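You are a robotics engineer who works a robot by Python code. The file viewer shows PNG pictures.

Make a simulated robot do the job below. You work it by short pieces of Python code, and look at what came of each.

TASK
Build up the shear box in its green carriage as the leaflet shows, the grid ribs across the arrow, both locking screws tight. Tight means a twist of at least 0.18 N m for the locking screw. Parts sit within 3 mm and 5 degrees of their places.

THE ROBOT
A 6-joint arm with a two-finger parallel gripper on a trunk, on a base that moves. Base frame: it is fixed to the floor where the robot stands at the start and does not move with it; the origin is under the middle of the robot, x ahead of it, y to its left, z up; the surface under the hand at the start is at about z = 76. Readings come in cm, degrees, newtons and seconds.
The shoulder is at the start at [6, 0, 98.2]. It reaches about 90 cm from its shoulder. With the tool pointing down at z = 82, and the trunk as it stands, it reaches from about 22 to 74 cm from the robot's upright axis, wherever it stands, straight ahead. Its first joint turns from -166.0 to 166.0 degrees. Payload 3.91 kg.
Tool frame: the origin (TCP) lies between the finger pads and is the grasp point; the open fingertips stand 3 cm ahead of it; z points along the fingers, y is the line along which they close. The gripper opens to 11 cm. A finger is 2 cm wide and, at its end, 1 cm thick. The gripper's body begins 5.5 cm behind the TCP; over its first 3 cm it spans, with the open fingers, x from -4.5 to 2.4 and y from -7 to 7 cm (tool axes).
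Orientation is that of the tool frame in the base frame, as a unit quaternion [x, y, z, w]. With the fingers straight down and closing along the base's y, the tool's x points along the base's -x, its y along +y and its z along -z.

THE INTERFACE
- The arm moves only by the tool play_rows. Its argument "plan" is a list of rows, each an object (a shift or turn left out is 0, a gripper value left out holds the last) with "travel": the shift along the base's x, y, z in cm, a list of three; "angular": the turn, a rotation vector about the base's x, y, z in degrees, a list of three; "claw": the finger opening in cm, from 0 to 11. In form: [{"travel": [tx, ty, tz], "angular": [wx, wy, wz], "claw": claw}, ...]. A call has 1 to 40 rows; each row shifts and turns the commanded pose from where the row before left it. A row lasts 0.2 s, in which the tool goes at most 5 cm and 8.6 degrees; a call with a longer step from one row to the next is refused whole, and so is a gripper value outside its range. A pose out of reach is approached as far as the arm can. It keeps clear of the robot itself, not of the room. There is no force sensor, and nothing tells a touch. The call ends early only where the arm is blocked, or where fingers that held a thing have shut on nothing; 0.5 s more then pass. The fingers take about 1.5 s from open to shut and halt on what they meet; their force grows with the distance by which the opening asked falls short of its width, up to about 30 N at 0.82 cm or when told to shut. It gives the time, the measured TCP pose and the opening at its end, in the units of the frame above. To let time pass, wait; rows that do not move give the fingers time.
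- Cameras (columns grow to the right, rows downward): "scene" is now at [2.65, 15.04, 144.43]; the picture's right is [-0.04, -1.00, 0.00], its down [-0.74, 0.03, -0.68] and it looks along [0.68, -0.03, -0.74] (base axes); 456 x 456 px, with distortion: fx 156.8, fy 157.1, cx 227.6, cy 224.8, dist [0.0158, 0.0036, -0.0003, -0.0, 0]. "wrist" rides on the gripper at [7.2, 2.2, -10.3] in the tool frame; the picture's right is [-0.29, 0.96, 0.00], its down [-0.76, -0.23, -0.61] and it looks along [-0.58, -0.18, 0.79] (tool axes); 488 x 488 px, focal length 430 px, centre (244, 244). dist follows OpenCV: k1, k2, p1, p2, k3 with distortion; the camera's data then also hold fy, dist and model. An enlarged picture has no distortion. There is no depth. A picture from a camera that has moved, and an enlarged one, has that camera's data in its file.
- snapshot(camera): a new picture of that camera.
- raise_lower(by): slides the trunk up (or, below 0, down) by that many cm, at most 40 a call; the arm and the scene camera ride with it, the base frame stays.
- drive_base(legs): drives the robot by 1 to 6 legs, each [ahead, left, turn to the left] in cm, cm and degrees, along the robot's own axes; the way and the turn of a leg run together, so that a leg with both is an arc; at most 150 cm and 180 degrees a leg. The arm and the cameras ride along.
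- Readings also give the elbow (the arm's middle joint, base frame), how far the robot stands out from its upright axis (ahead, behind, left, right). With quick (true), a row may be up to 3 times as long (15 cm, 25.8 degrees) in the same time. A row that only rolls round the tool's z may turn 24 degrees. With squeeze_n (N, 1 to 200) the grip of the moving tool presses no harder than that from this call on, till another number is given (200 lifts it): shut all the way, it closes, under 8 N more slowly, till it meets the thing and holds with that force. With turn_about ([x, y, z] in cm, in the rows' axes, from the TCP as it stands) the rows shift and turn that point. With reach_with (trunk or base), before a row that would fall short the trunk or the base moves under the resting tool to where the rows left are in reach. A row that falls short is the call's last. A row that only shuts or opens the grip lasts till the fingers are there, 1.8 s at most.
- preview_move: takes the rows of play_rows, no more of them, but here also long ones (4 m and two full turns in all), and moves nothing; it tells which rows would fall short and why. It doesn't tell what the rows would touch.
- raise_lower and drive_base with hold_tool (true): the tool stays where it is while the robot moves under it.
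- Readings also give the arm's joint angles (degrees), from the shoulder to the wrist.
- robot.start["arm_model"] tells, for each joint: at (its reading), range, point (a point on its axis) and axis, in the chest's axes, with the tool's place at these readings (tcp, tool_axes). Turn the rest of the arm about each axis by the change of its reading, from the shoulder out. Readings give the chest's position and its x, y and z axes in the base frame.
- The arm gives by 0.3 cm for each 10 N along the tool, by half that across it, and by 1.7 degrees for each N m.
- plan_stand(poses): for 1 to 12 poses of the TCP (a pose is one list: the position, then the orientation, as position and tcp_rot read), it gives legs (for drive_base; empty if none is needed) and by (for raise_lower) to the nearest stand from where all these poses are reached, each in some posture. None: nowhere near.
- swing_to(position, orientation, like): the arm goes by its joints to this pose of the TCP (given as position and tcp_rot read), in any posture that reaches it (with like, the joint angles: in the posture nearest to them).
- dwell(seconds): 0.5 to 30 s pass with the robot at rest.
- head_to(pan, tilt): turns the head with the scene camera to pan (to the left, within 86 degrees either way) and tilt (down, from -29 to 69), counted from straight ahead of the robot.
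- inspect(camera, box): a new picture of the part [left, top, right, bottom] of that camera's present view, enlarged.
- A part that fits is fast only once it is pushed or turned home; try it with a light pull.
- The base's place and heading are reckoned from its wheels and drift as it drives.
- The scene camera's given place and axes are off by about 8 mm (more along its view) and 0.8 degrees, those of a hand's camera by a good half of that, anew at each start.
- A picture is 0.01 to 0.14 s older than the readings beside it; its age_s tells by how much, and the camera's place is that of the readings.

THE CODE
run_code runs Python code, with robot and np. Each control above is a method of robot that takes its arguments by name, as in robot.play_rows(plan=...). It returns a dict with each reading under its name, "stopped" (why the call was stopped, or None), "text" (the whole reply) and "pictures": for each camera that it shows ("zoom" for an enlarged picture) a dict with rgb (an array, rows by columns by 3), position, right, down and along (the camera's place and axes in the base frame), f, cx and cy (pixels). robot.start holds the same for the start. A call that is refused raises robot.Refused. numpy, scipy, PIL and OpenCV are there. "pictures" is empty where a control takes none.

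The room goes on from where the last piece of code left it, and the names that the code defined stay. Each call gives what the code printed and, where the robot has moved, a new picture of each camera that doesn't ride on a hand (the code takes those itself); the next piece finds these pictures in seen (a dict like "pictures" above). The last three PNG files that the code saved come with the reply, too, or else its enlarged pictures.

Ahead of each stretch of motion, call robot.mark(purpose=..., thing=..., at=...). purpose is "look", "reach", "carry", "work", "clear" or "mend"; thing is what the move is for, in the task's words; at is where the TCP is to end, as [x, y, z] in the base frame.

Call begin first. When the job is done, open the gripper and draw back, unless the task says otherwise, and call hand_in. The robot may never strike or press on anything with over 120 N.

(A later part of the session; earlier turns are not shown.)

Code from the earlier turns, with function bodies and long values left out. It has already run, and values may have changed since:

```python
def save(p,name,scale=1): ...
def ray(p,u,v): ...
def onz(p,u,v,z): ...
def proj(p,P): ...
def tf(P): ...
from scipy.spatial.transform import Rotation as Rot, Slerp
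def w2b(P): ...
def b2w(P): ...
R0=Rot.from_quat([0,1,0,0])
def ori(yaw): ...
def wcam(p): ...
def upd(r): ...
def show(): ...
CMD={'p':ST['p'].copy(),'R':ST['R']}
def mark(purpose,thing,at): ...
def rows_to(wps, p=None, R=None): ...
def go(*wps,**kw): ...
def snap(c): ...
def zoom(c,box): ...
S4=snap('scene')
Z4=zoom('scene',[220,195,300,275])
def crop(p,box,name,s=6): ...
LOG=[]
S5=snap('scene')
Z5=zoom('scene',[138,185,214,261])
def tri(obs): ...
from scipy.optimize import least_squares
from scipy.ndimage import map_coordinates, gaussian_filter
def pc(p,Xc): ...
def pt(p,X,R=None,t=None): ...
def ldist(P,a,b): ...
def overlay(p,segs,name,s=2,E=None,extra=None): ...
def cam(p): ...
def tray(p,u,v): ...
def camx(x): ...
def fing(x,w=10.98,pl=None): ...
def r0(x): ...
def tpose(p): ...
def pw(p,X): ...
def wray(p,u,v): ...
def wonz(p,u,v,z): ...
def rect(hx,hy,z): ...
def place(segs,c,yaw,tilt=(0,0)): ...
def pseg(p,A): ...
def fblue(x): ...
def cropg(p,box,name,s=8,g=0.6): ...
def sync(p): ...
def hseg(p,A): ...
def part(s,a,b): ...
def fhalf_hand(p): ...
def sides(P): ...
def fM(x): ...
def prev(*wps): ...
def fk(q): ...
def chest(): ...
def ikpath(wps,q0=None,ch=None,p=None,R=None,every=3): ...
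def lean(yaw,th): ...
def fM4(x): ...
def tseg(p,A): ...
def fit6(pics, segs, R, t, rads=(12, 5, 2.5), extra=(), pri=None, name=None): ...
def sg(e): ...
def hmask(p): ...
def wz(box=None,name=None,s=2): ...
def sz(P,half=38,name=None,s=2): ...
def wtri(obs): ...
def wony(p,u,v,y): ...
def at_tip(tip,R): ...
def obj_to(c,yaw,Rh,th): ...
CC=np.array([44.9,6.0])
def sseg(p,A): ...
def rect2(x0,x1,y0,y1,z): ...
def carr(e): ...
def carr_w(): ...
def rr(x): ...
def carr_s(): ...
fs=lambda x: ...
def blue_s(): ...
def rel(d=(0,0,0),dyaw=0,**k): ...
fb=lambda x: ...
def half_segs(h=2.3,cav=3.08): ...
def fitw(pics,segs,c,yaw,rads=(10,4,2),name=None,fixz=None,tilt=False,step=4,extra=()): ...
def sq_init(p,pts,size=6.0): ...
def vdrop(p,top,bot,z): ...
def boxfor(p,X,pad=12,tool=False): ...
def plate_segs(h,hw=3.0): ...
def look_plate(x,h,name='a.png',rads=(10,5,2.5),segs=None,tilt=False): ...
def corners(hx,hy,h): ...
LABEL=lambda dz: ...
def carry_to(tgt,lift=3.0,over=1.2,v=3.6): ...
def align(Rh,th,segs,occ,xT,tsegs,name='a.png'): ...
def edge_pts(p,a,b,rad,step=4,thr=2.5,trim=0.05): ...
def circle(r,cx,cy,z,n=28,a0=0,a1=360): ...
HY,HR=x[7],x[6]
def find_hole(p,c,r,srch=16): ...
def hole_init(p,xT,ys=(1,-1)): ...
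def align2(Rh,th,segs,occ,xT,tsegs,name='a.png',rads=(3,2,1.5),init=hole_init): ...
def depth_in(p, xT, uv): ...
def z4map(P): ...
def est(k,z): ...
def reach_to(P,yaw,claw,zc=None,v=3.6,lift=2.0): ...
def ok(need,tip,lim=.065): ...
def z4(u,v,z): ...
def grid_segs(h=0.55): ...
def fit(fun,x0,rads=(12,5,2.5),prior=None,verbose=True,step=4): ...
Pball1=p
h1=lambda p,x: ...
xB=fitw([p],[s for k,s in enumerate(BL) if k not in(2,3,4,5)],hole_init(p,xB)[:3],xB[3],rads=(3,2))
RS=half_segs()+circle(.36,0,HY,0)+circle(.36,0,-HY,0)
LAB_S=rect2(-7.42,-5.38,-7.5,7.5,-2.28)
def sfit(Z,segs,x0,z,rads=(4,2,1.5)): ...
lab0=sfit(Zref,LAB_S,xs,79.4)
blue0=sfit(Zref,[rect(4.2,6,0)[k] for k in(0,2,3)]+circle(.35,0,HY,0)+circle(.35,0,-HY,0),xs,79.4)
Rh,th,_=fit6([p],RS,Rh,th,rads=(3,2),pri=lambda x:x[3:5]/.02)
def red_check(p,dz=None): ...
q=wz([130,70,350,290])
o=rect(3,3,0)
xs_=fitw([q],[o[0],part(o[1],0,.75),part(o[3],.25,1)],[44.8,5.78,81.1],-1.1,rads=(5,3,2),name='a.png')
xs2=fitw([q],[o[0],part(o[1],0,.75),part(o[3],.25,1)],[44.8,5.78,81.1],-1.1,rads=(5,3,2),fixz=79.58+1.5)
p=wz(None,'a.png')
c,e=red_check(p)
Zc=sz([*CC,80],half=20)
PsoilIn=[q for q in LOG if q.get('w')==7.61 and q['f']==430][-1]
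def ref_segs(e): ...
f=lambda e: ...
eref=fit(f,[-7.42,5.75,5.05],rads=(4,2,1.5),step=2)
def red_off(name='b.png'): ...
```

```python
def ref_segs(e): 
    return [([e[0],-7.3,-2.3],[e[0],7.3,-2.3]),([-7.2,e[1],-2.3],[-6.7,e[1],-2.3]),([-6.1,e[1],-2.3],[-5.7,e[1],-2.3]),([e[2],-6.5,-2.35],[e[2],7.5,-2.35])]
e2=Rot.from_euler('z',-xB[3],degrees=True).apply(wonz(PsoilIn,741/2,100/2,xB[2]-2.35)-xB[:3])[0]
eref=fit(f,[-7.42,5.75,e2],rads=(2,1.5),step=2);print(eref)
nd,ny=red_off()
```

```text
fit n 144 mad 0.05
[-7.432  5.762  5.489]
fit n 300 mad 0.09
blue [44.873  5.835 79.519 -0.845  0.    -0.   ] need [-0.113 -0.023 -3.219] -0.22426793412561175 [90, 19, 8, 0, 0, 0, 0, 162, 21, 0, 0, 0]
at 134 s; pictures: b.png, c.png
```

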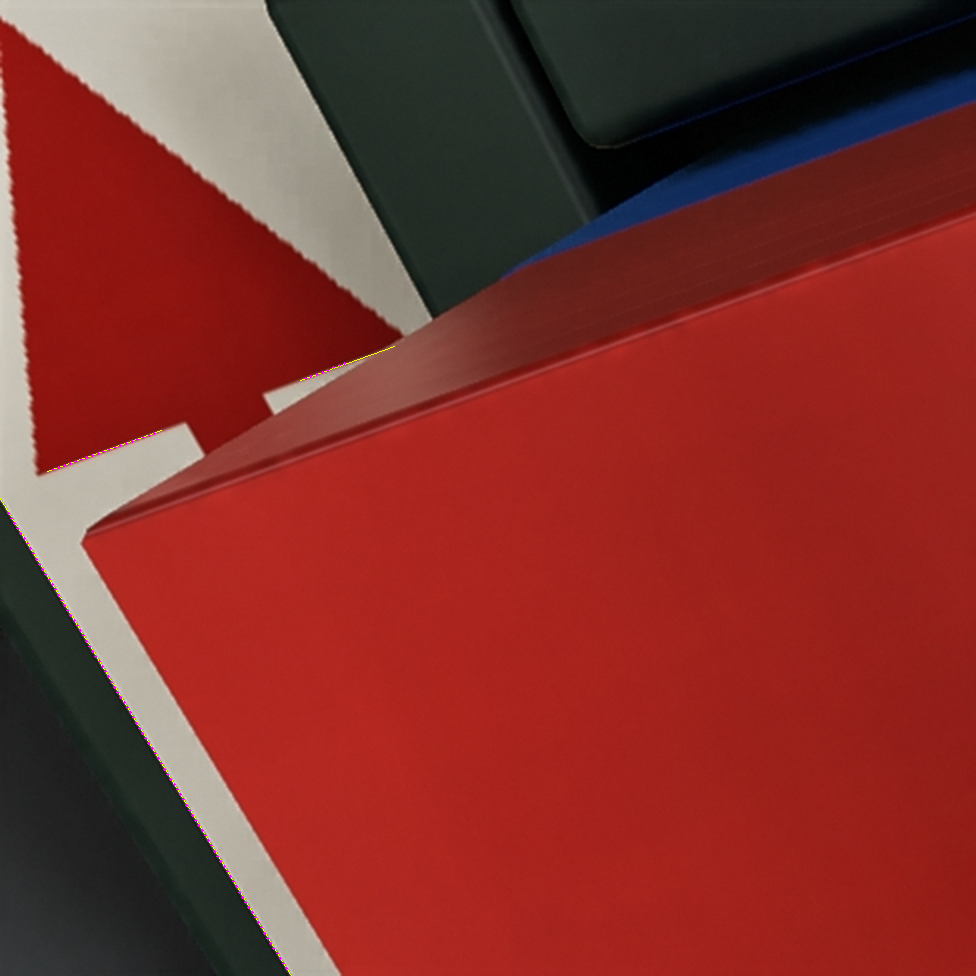

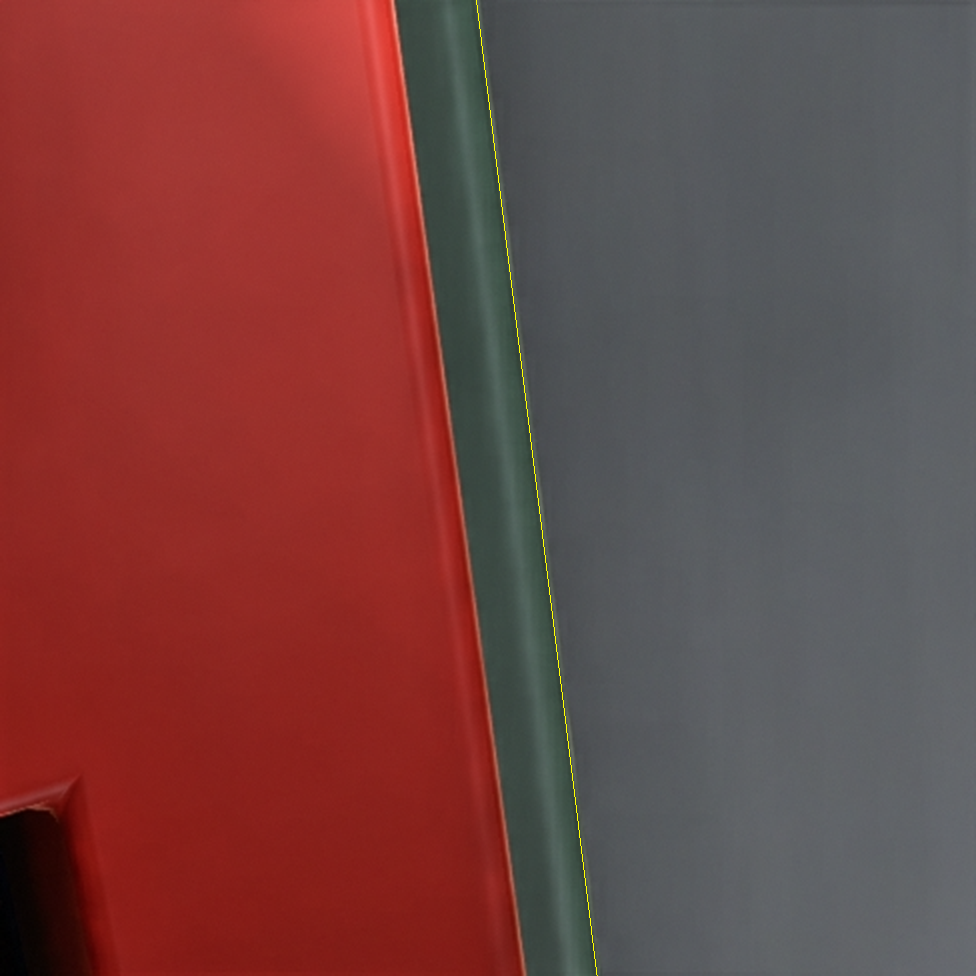

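```python
go(rel([-.07,-.015,-.02],-.1),rel([-.07,-.015,-.12],-.1))
nd,ny=red_off();p=wz();c,e=red_check(p,-nd[2])
```

```text
t 135.2 p [44.81  5.71 83.51] yaw,ry,rx [-91.43  -0.15   0.05] w 8.35 stopped None J [4.0, 32.6, 0.0, 104.0, 0.3, 43.3, 87.8]
fit n 275 mad 0.08
blue [44.746  5.853 79.609 -0.892  0.    -0.   ] need [-0.072  0.182 -3.209] 0.24341652937913472 [88, 3, 2, 0, 0, 0, 0, 162, 20, 0, 0, 0]
fit n 263 mad 0.06
fit n 256 mad 0.22
held [44.818  5.671 82.817] [-1.136 -0.047 -0.024] dz 3.208887433244243 scene need (to blue) [-0.047  0.04   0.358]
at 135 s; pictures: scene, c.png, b.png
```

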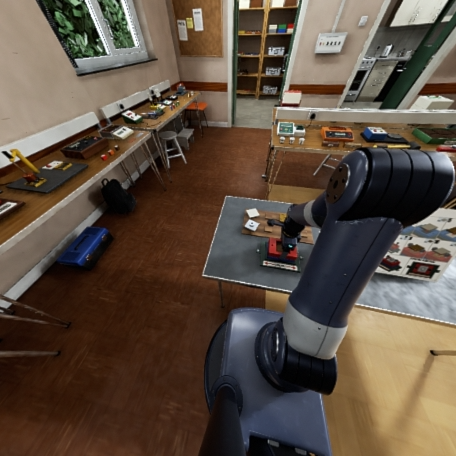

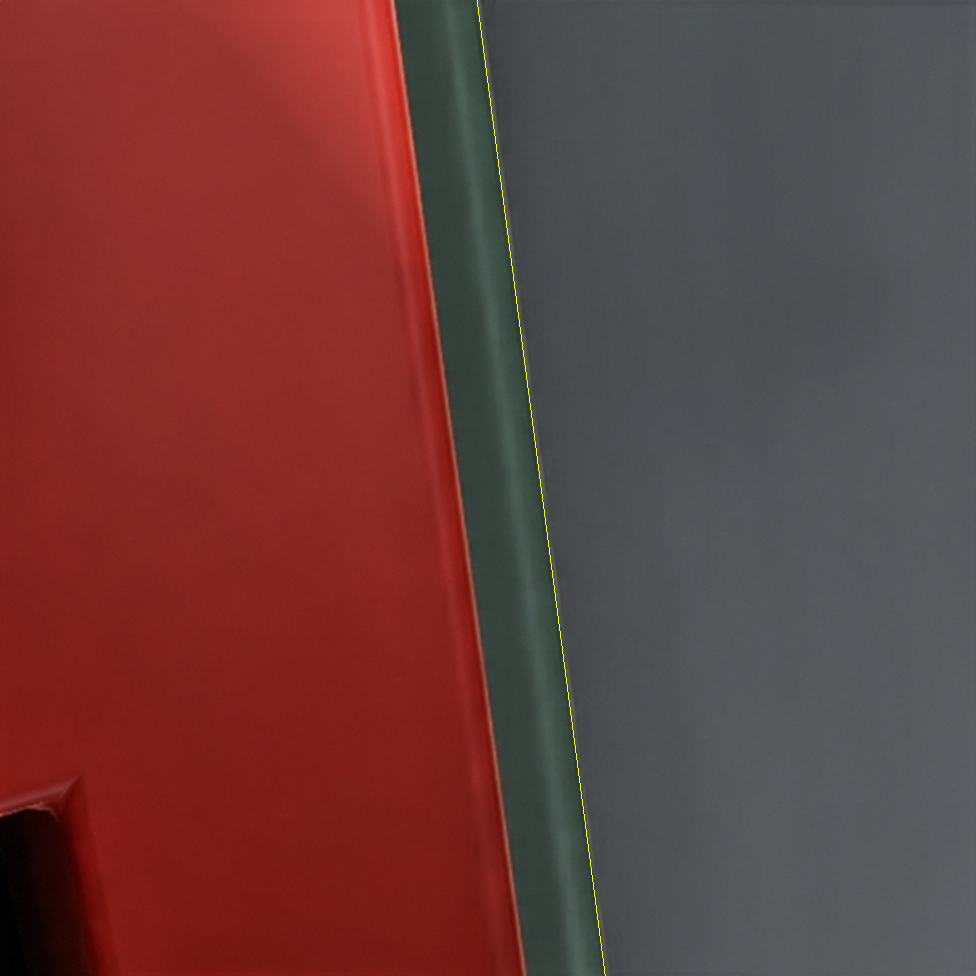

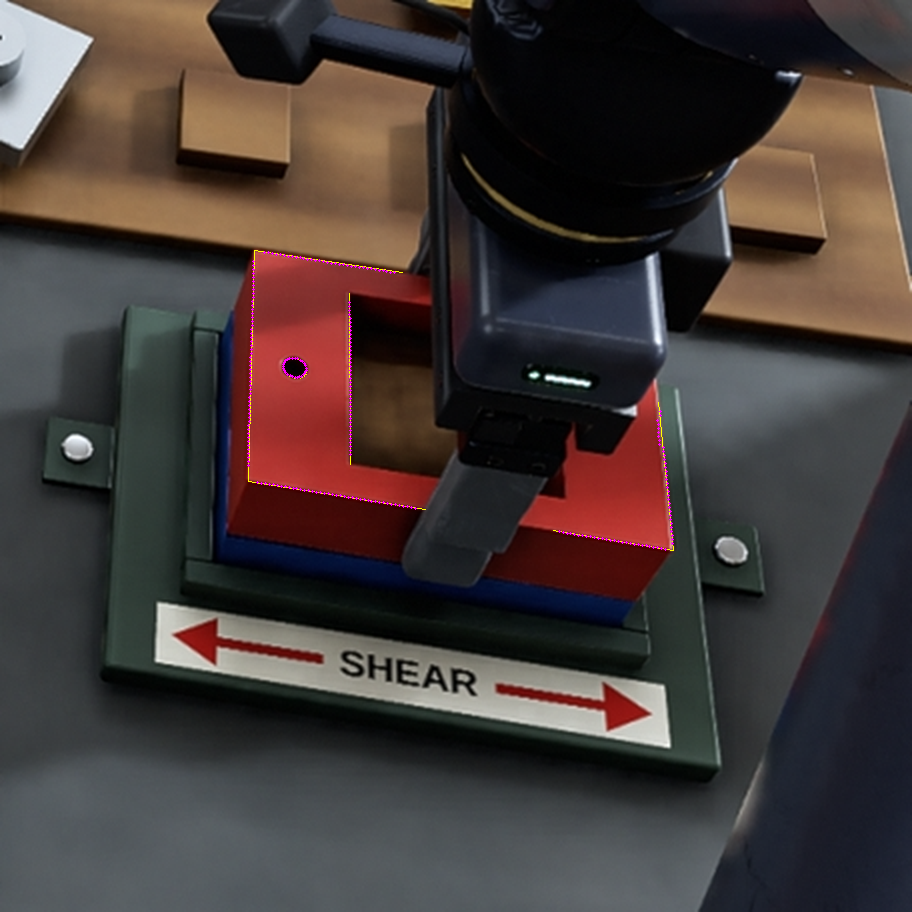

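```python
sync(p)
mark('work','red upper half',CMD['p']+[0,0,-1.5])
go(dict(claw=9.0),rel([-.04,0,-1.5],.1,v=.75),dict(claw=0),dict(n=1))
p=wz(None,'a.png')
R_,t_=tpose(p);th=R_.inv().apply(np.array([44.78,5.75,82.79])-t_)
Rh,th,_=fit6([p],RS,Rh,th,rads=(10,5,2),pri=lambda x:x[3:5]/.1,name='a.png');print(th)
c,e=red_check(p,3.2)
Zc=sz([*CC,80],half=20);cropg(Zc,(0,0,456,456),'c.png',2,.6)
```

```text
t 137.5 p [44.86  5.7  81.98] yaw,ry,rx [-91.32  -0.05   0.1 ] w 8.41 stopped None J [4.0, 34.6, 0.0, 104.5, 0.2, 40.8, 87.8]
fit n 238 mad 0.28
[ 0.031  0.035 -0.85 ]
fit n 263 mad 0.05
fit n 256 mad 0.2
held [44.862  5.701 82.793] [-1.072  0.06   0.043] dz 3.2 scene need (to blue) [0.009 0.041 0.435]
at 138 s; pictures: scene, a.png, b.png, c.png
```

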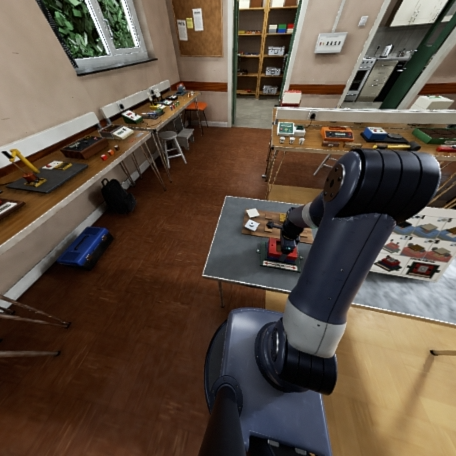

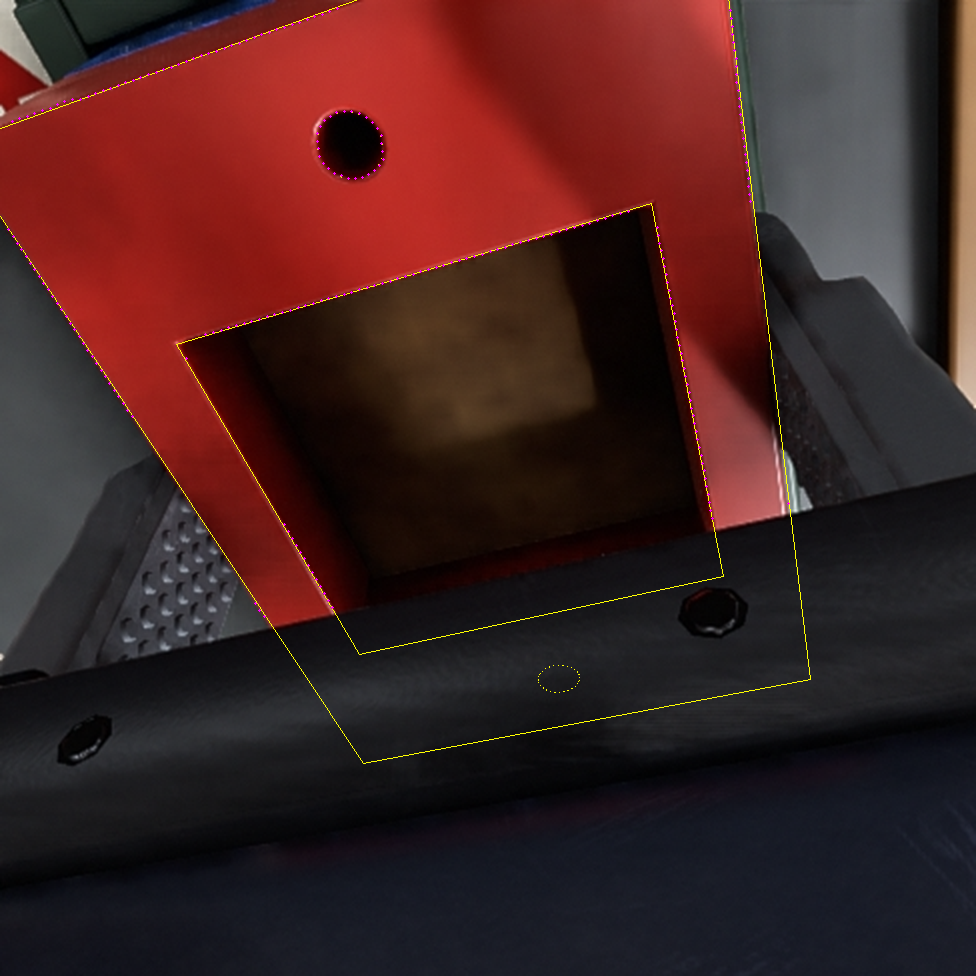

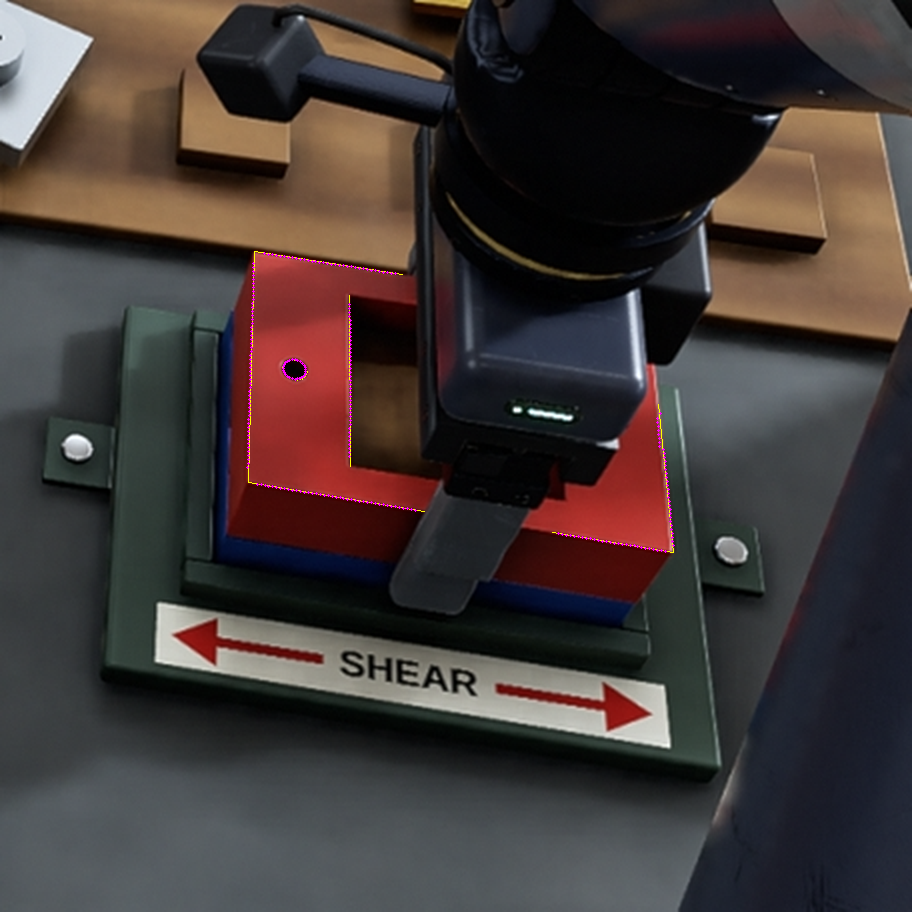

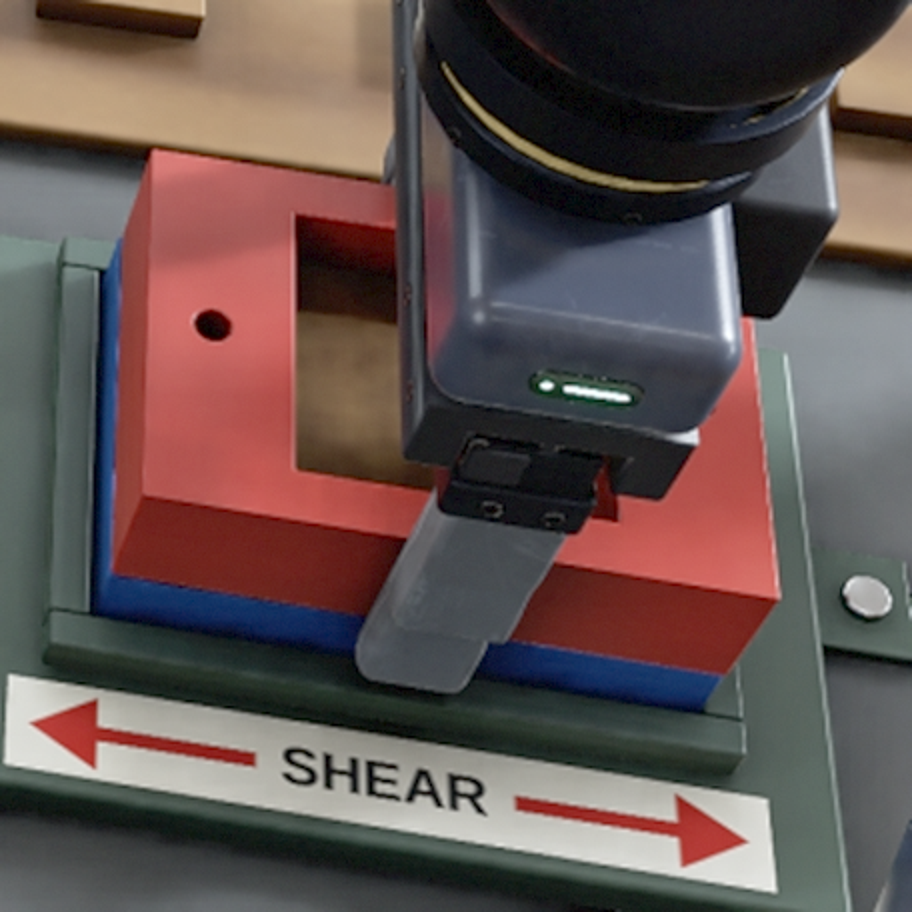

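```python
def z5map(P): return Rot.from_euler('z',-1.09,degrees=True).apply(np.array(P)-[43.497,6.47,78.05])+[44.74,5.80,78.2]
def stereo(a,b,pa=Z4,pb=Z5,s=2):
    A=np.zeros((3,3));bb=np.zeros(3)
    for p_,uv,m in((pa,a,z4map),(pb,b,z5map)):
        o_,d=ray(p_,uv[0]/s,uv[1]/s);o2=m(o_);d=m(o_+d)-o2;M=np.eye(3)-np.outer(d,d);A+=M;bb+=M@o2
    return np.linalg.solve(A,bb)
print('knob1',stereo((731,158),(750,172)),'knob2',stereo((825,168),(838,181)),'block',stereo((840,229),(878,239)),stereo((689,214),(732,223)),'ball',stereo((755,304),(784,319)))
print('leaflet top-left',stereo((654,394),(426,372),S4,S5),'bottom-left',stereo((612,523),(419,493),S4,S5))
print('cap',stereo((163,265),(202,281)),stereo((185,310),(189,321)))
```

```text
knob1 [69.662 -4.688 83.6  ] knob2 [69.612 -9.084 83.646] block [ 69.289 -10.841  80.219] [69.032 -3.49  80.435] ball [65.143 -6.912 78.358]
leaflet top-left [ 58.631 -15.77  102.27 ] bottom-left [ 43.686 -15.17   75.459]
cap [62.639 21.922 79.059] [58.951 20.433 80.148]
at 138 s; pictures: none, as the robot has not moved
```

```python
sync(p);p0=CMD['p'].copy()
mark('clear','red upper half',p0+[0,0,5.5])
go(dict(claw=9.6),dict(p=p0+[0,0,5.2],v=1.8),dict(p=p0+[1.2,-.3,7.2],yaw=-85,v=2.5))
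V2=wz(None,'b.png');sync(V2)
xR=hole_init(V2,[44.8,5.75,82.79,-1.1]);xR=fitw([V2],RS,xR[:3],xR[3],rads=(4,2),name='b.png');print(xR)
mark('reach','locking screw',[69.7,-4.7,85.5])
go(dict(p=[67.5,-3.8,89.8],yaw=80,claw=4.4,w=8.4),dict(p=[69.7,-4.7,88.3],yaw=90,v=1.5))
SC1=wz(None,'a.png')
```

```text
t 139.2 p [45.92  5.38 89.2 ] yaw,ry,rx [-84.87  -0.1   -0.05] w 9.59 stopped None J [4.4, 26.8, 0.0, 99.4, 0.1, 53.7, 81.1]
fit n 332 mad 0.18
[44.761  5.649 82.701 -1.285  0.     0.   ]
t 144.1 p [69.68 -4.5  88.23] yaw,ry,rx [89.86 -0.05  0.1 ] w 4.41 stopped None J [11.9, 63.5, 0.0, 35.7, 0.1, 80.8, -101.3]
at 144 s; pictures: scene, b.png, a.png
```

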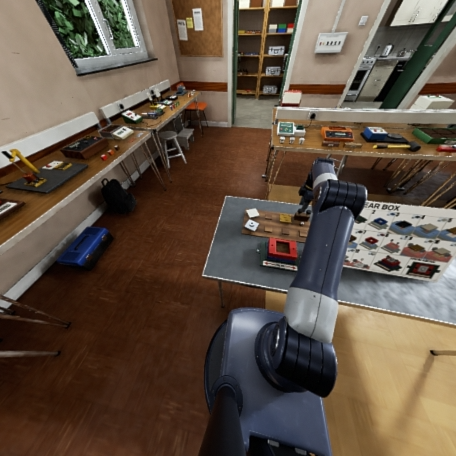

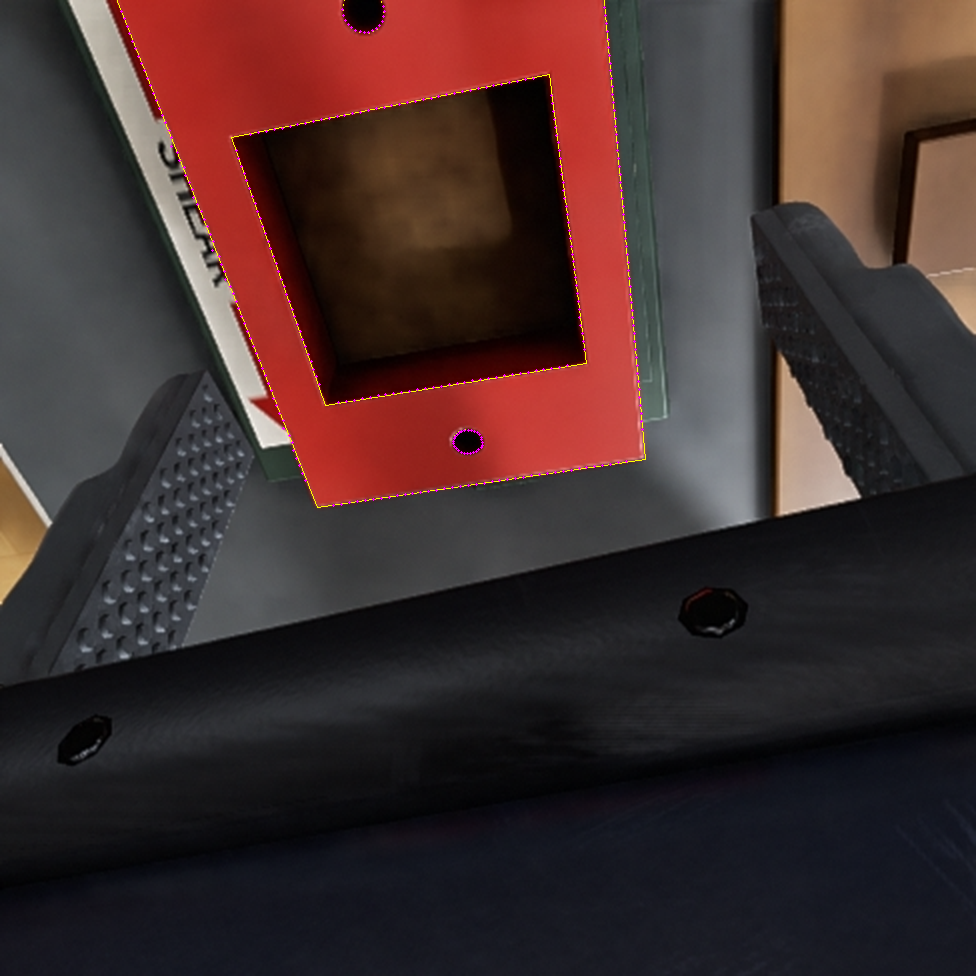

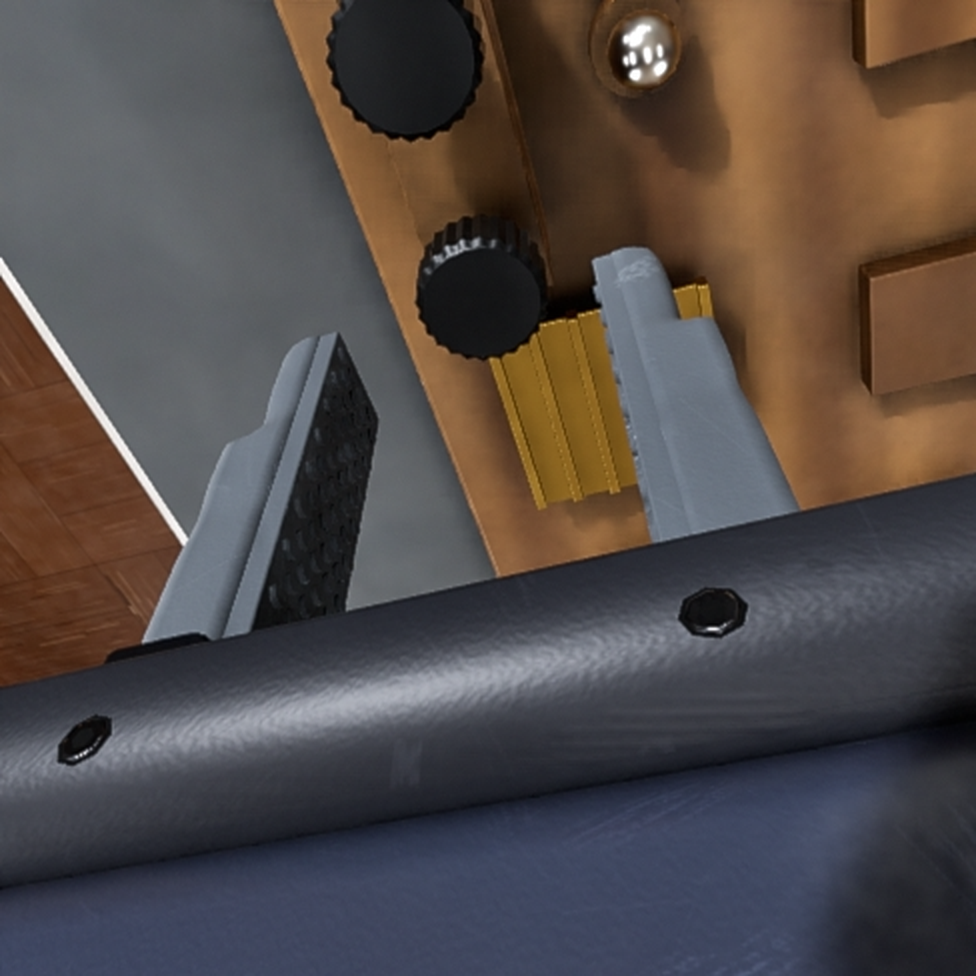

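```python
SC2=wz([195,95,290,190]);cropg(SC2,(0,0,488,488),'a.png',2,.55)
SC3=wz([155,0,250,95]);cropg(SC3,(0,0,488,488),'b.png',2,.55)
Qball2=wz([280,0,362,82])
Zs=sz([69.7,-5,84],half=16);cropg(Zs,(0,0,456,456),'c.png',2,.7)
```

```text
at 144 s; pictures: a.png, b.png, c.png
```

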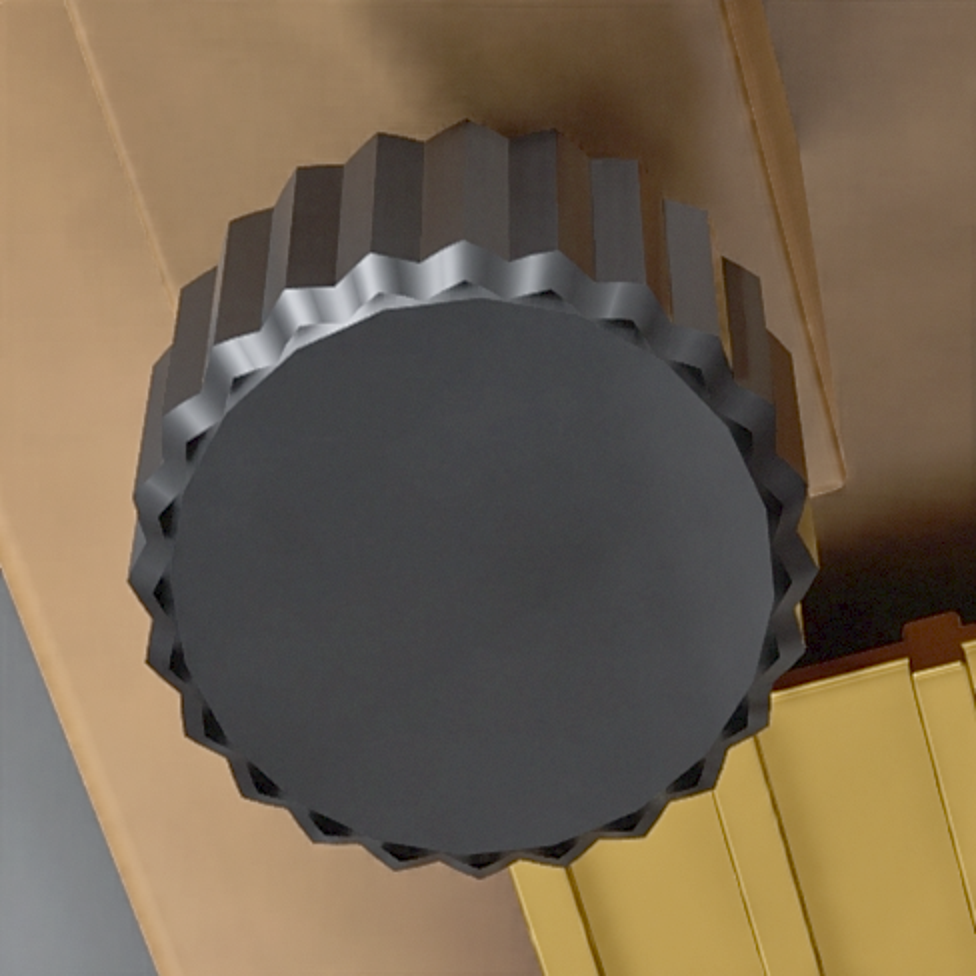

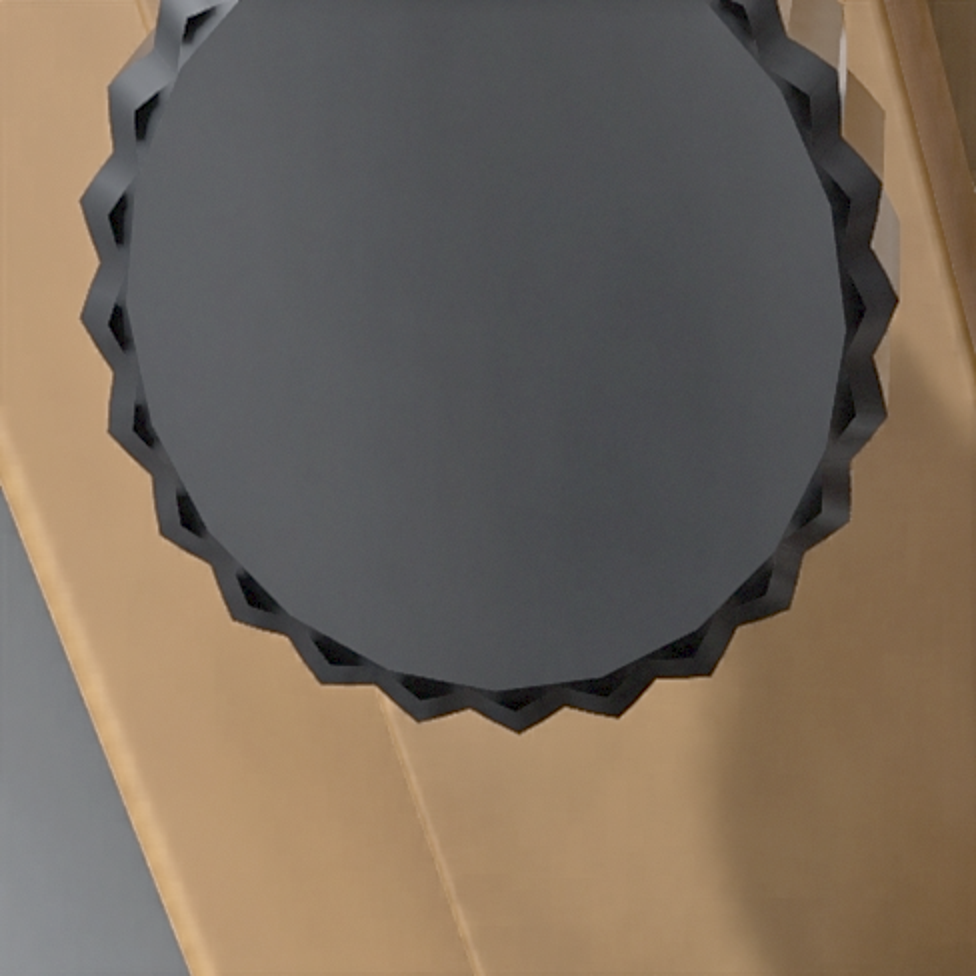

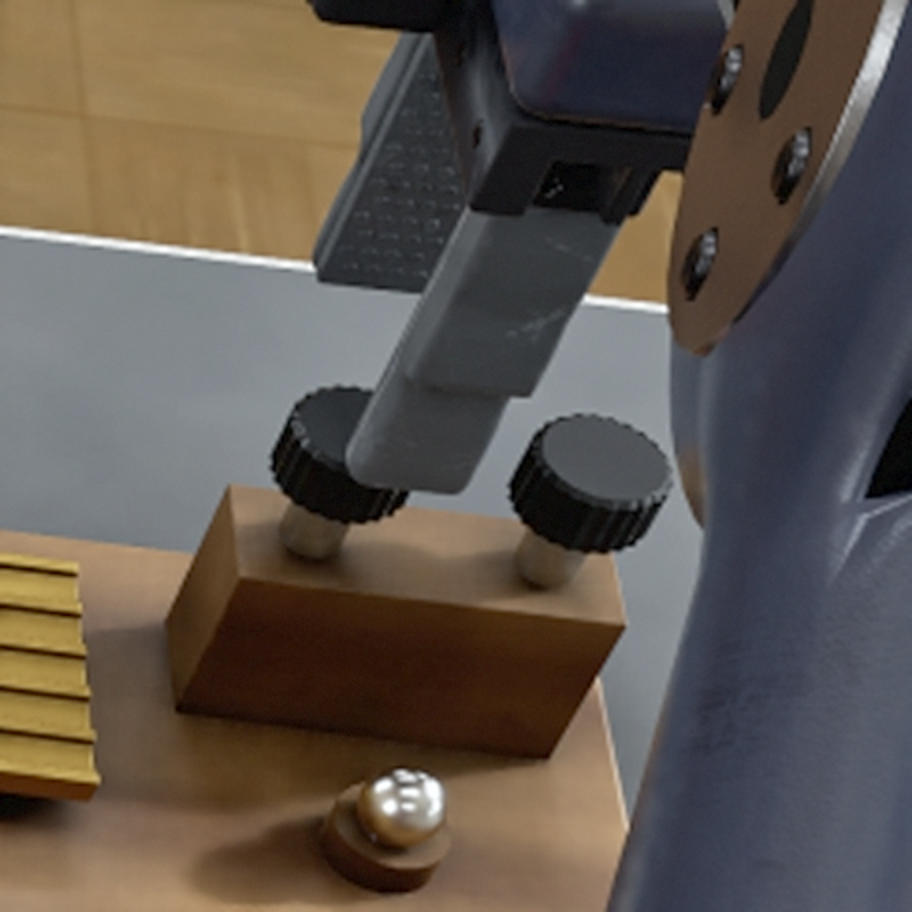

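```python
def circ(p,pts,z):
    P=np.array([wonz(p,u/2,v/2,z) for u,v in pts])[:,:2]
    so=least_squares(lambda x:np.linalg.norm(P-x[:2],axis=1)-x[2],[*P.mean(0),1.2]);return so.x,np.abs(so.fun).max()
T1=[(128,582),(818,568),(480,878),(464,240),(146,662),(805,648),(241,797),(716,790),(285,289),(643,283),(394,870),(566,866)]
T2=[(80,202),(80,319),(107,432),(231,620),(322,684),(520,733),(711,675),(790,609),(887,415),(898,301),(881,184)]
for z in (83.1,83.3,83.5,83.7):
    a,b=circ(SC2,T1,z),circ(SC3,T2,z);print(z,a,b,np.linalg.norm(a[0][:2]-b[0][:2]))
print(vdrop(SC2,(464,240),(468,118),83.4))
print(circ(SC2,[(172,560),(773,570),(475,851),(470,299),(240,397),(700,380),(250,757),(700,758)],83.5))
P=np.array([onz(Zs,u/2,v/2,83.3) for u,v in [(512,480),(672,468)]]);print(np.linalg.norm(P[0]-P[1]))
print('ball',wtri([(Pball1,844,163),(SC1,645,50)]))
```

```text
83.1 (array([69.651, -4.337,  1.336]), np.float64(0.008966612180700162)) (array([69.584, -8.901,  1.335]), np.float64(0.0034749983033950382)) 4.5641921198961946
83.3 (array([69.621, -4.428,  1.319]), np.float64(0.008852892807725388)) (array([69.555, -8.934,  1.318]), np.float64(0.0034309265185237248)) 4.506306595563807
83.5 (array([69.592, -4.52 ,  1.303]), np.float64(0.008739173439988646)) (array([69.527, -8.968,  1.301]), np.float64(0.003386854733192335)) 4.448421071223106
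83.7 (array([69.562, -4.611,  1.286]), np.float64(0.008625454072088923)) (array([69.498, -9.001,  1.284]), np.float64(0.003342782945134015)) 4.390535546875961
1.2224790595400687
(array([69.596, -4.479,  1.138]), np.float64(0.023241195080790256))
3.1615333449646212
ball (array([65.232, -6.769, 78.301]), [0.01, 0.01])
at 144 s; pictures: none, as the robot has not moved
```

```python
RT=1.13
def knob(p,c,rads=(10,5,2.5),name=None):
    f=lambda x:pseg(p,place(circle(RT,0,0,0,n=72),x[:3],0))
    x=fit(f,c,rads)
    if name: overlay(p,f(x),name,E=fit.E)
    return x
x1=knob(SC2,[69.58,-4.53,83.62],rads=(4,2));print(x1)
sync(SC2)
go(dict(p=[69.58,-4.53,86.6],yaw=90,v=.9),dict(p=[69.58,-4.53,85.35],v=.45,claw=3.6))
q=wz([192,130,302,240]);cropg(q,(0,0,488,488),'a.png',2,.55)
Zs=sz([69.7,-5,84],half=16);cropg(Zs,(0,0,456,456),'c.png',2,.7)
print(tpose(q)[1])
```

```text
fit n 70 mad 0.36
[69.602 -4.485 83.539]
t 145.4 p [69.74 -4.58 85.4 ] yaw,ry,rx [90.21  0.1   0.05] w 3.61 stopped None J [11.9, 65.3, 0.0, 37.2, 0.1, 77.6, -101.7]
[69.686 -4.592 85.41 ]
at 145 s; pictures: scene, a.png, c.png
```

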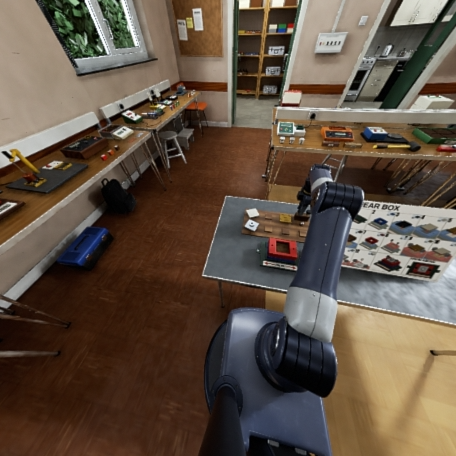

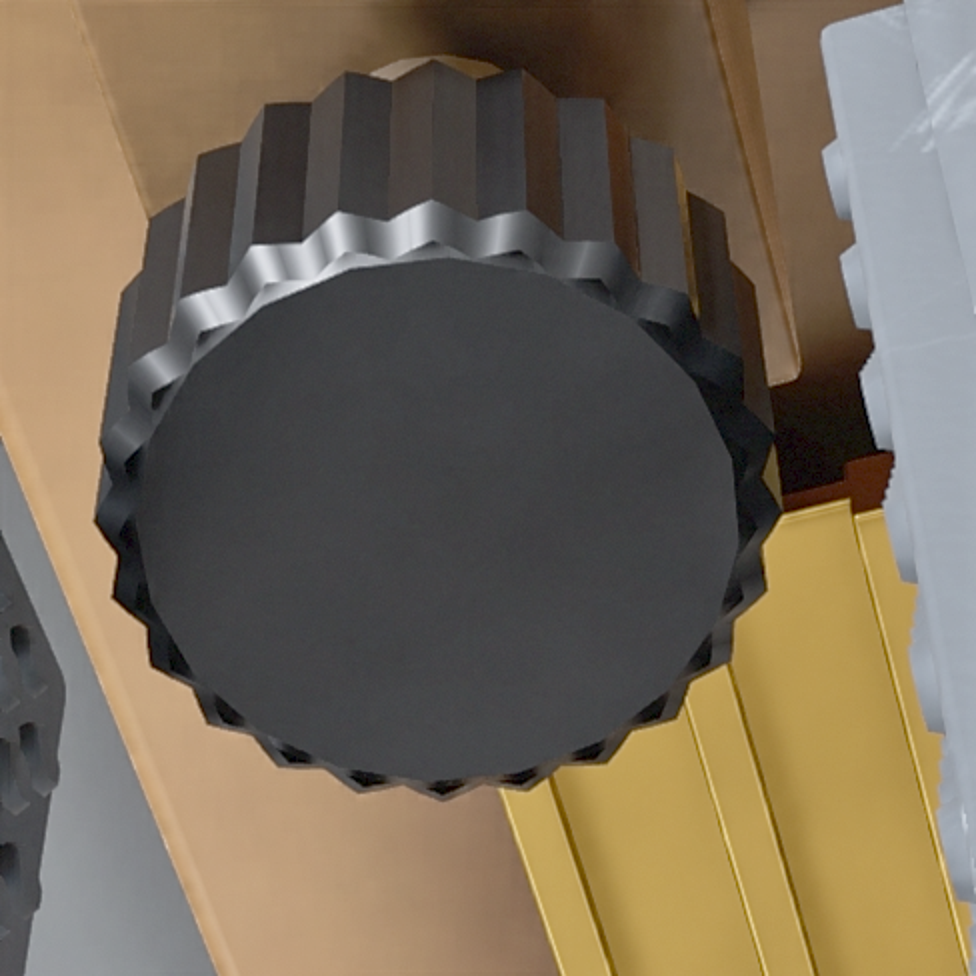

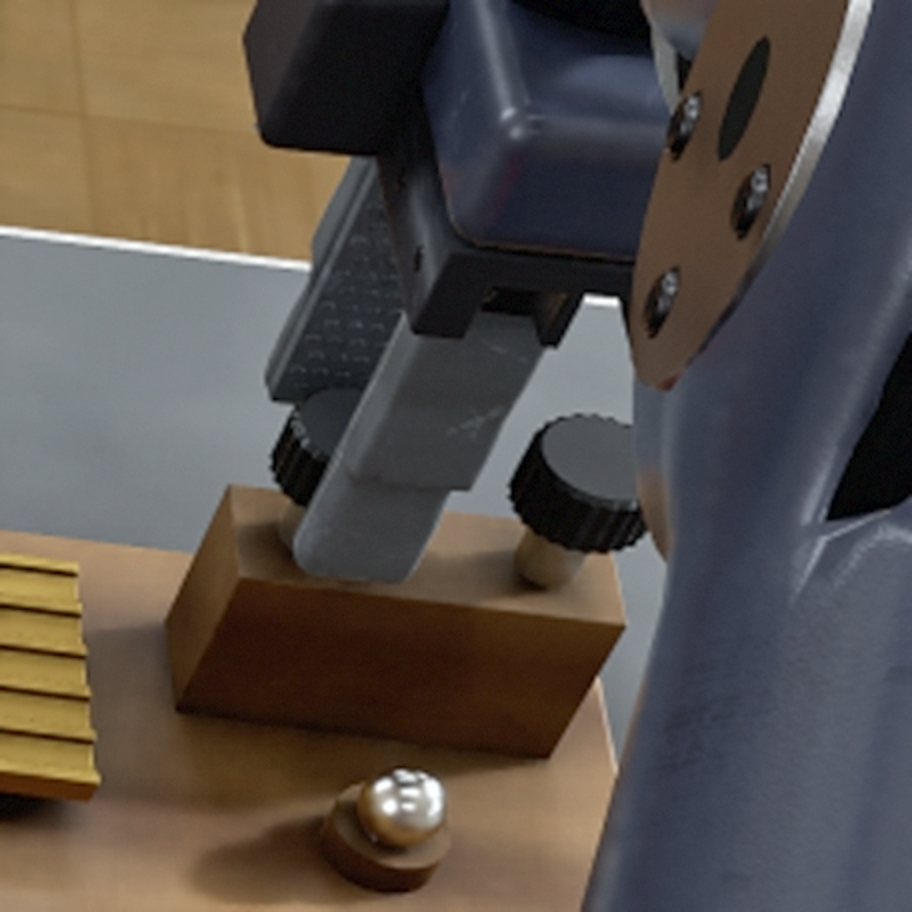

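```python
T3=[(94,521),(783,513),(443,801),(433,199),(111,596),(767,588),(206,724),(676,720),(253,246),(614,242),(360,794),(528,792)]
def circ_R(p,pts,R=1.3):
    z=least_squares(lambda z:circ(p,pts,z[0])[0][2]-R,[tpose(p)[1][2]-2]).x[0];c=circ(p,pts,z)[0];return np.array([c[0],c[1],z])
c=circ_R(q,T3);R_,t_=tpose(q);print(c,R_.inv().apply(c-t_))
print('valley',circ(q,[(114,553),(148,620),(190,683),(402,780),(487,778),(762,543),(735,614),(690,679),(388,225),(478,223)],c[2]))
def star(rv=1.215,R=1.3):
    a=np.radians(np.arange(49)*7.5);r=np.where(np.arange(49)%2==0,R,rv);P=np.stack([r*np.cos(a),r*np.sin(a),0*a],1);return [(P[i],P[i+1]) for i in range(48)]
def knob(p,c,name=None,srch=.25):
    im=gaussian_filter(np.sqrt(np.asarray(p['rgb'],float)*255+200),(1.2,1.2,0));gy,gx=np.gradient(im,axis=(0,1))
    S=np.array(star());best=(-1,None);m=hmask(p)
    for dz in np.arange(-.45,.46,.15):
      for ph in np.arange(0,15,2.5):
        o_=wray(p,0,0)[0];cc=np.array(c)+(np.array(c)-o_)*dz/(c[2]-o_[2])
        U=pw(p,place(S,cc,ph).reshape(-1,3)).reshape(-1,2,2);M=np.concatenate([U[:,0]*k+U[:,1]*(1-k) for k in(.25,.5,.75)]);T=np.tile(U[:,1]-U[:,0],(3,1));N=T[:,::-1]*[-1,1]/np.linalg.norm(T,axis=1)[:,None]
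        k=int(srch*p['f']/14);D=np.arange(-k,k+1,2);X=np.clip((M[:,0,None,None]+D[None,None,:]).astype(int),0,487);Y=np.clip((M[:,1,None,None]+D[None,:,None]).astype(int),0,487)
        g=np.linalg.norm(gx[Y,X]*N[:,0,None,None,None]+gy[Y,X]*N[:,1,None,None,None],axis=3);sc=np.sqrt(g).sum(0);i=np.unravel_index(sc.argmax(),sc.shape)
        if sc[i]>best[0]:
            u=pw(p,cc)+[D[i[1]],D[i[0]]];best=(sc[i],[*wonz(p,*u,cc[2]),ph])
    f=lambda x:pseg(p,place(S,x[:3],x[3]));x=fit(f,best[1],(4,2.5,1.5),step=3)
    if name: overlay(p,f(x),name,E=fit.E)
    R_,t_=tpose(p);tt=R_.inv().apply(x[:3]-t_);yaw=(R_*R0.inv()).as_euler('zyx',degrees=True)[0]
    print('knob world',x[:3],'phase',round(x[3]%15,2),'in tool',tt,'phase in tool',round((x[3]-yaw)%15,2));return x,tt
xk,tk=knob(q,c+[.1,.1,0],'a.png')
```

```text
[69.597 -4.605 83.585] [0.013 0.086 1.826]
valley (array([69.595, -4.61 ,  1.218]), np.float64(0.022851144787492395))
fit n 351 mad 0.31
knob world [69.581 -4.654 83.674] phase 14.05 in tool [0.063 0.102 1.736] phase in tool 13.79
at 145 s; pictures: a.png
```

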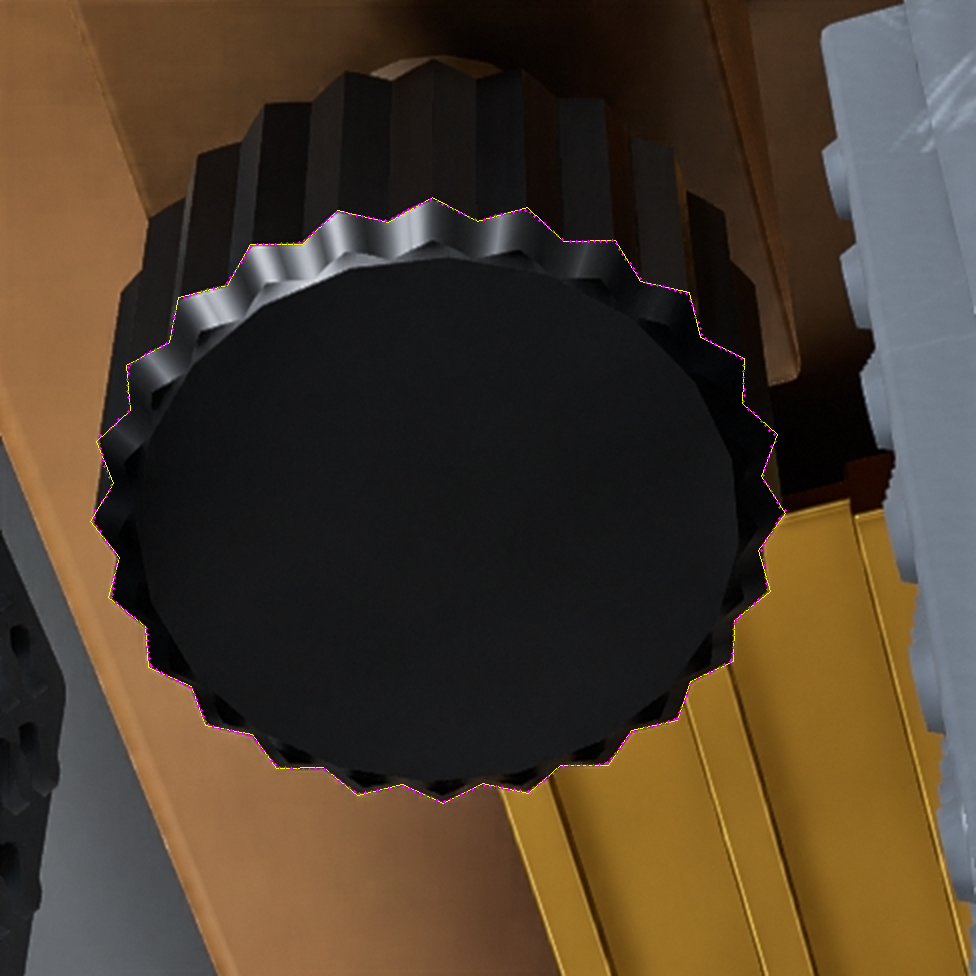

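```python
star.__defaults__=(1.225,1.3)
sync(q)
go(rel([-.06,-.02,-.08],claw=3.0),dict(claw=0))
KB=[188,130,298,240]
q=wz(KB);xk,tk=knob(q,xk[:3]);sync(q);Rgrip=tpose(q)[0]
mark('carry','locking screw',[44.65,.95,91.5])
go(rel([0,0,.8],v=.4),rel([0,0,6],v=1.1))
q=wz(KB);xk2,tk2=knob(q,xk[:3]+[0,0,6])
SC4=wz([165,55,325,215]);cropg(SC4,(0,0,488,488),'a.png',2,.7)
Zs=sz([69.7,-5,86],half=18);cropg(Zs,(0,0,456,456),'c.png',2,.7)
```

```text
t 146.1 p [69.52 -4.68 85.38] yaw,ry,rx [90.32  0.05 -0.36] w 2.3 stopped None J [11.8, 65.0, 0.0, 37.8, -0.4, 77.0, -101.5]
fit n 178 mad 0.14
knob world [69.518 -4.669 83.636] phase 14.15 in tool [0.04  0.    1.644] phase in tool 13.81
t 147.9 p [69.66 -4.62 91.27] yaw,ry,rx [90.32  0.05 -0.36] w 2.29 stopped None J [11.8, 61.9, 0.0, 33.4, -0.4, 84.6, -101.5]
fit n 170 mad 0.13
knob world [69.602 -4.69  89.622] phase 14.18 in tool [0.038 0.    1.646] phase in tool 13.83
at 148 s; pictures: scene, a.png, c.png
```

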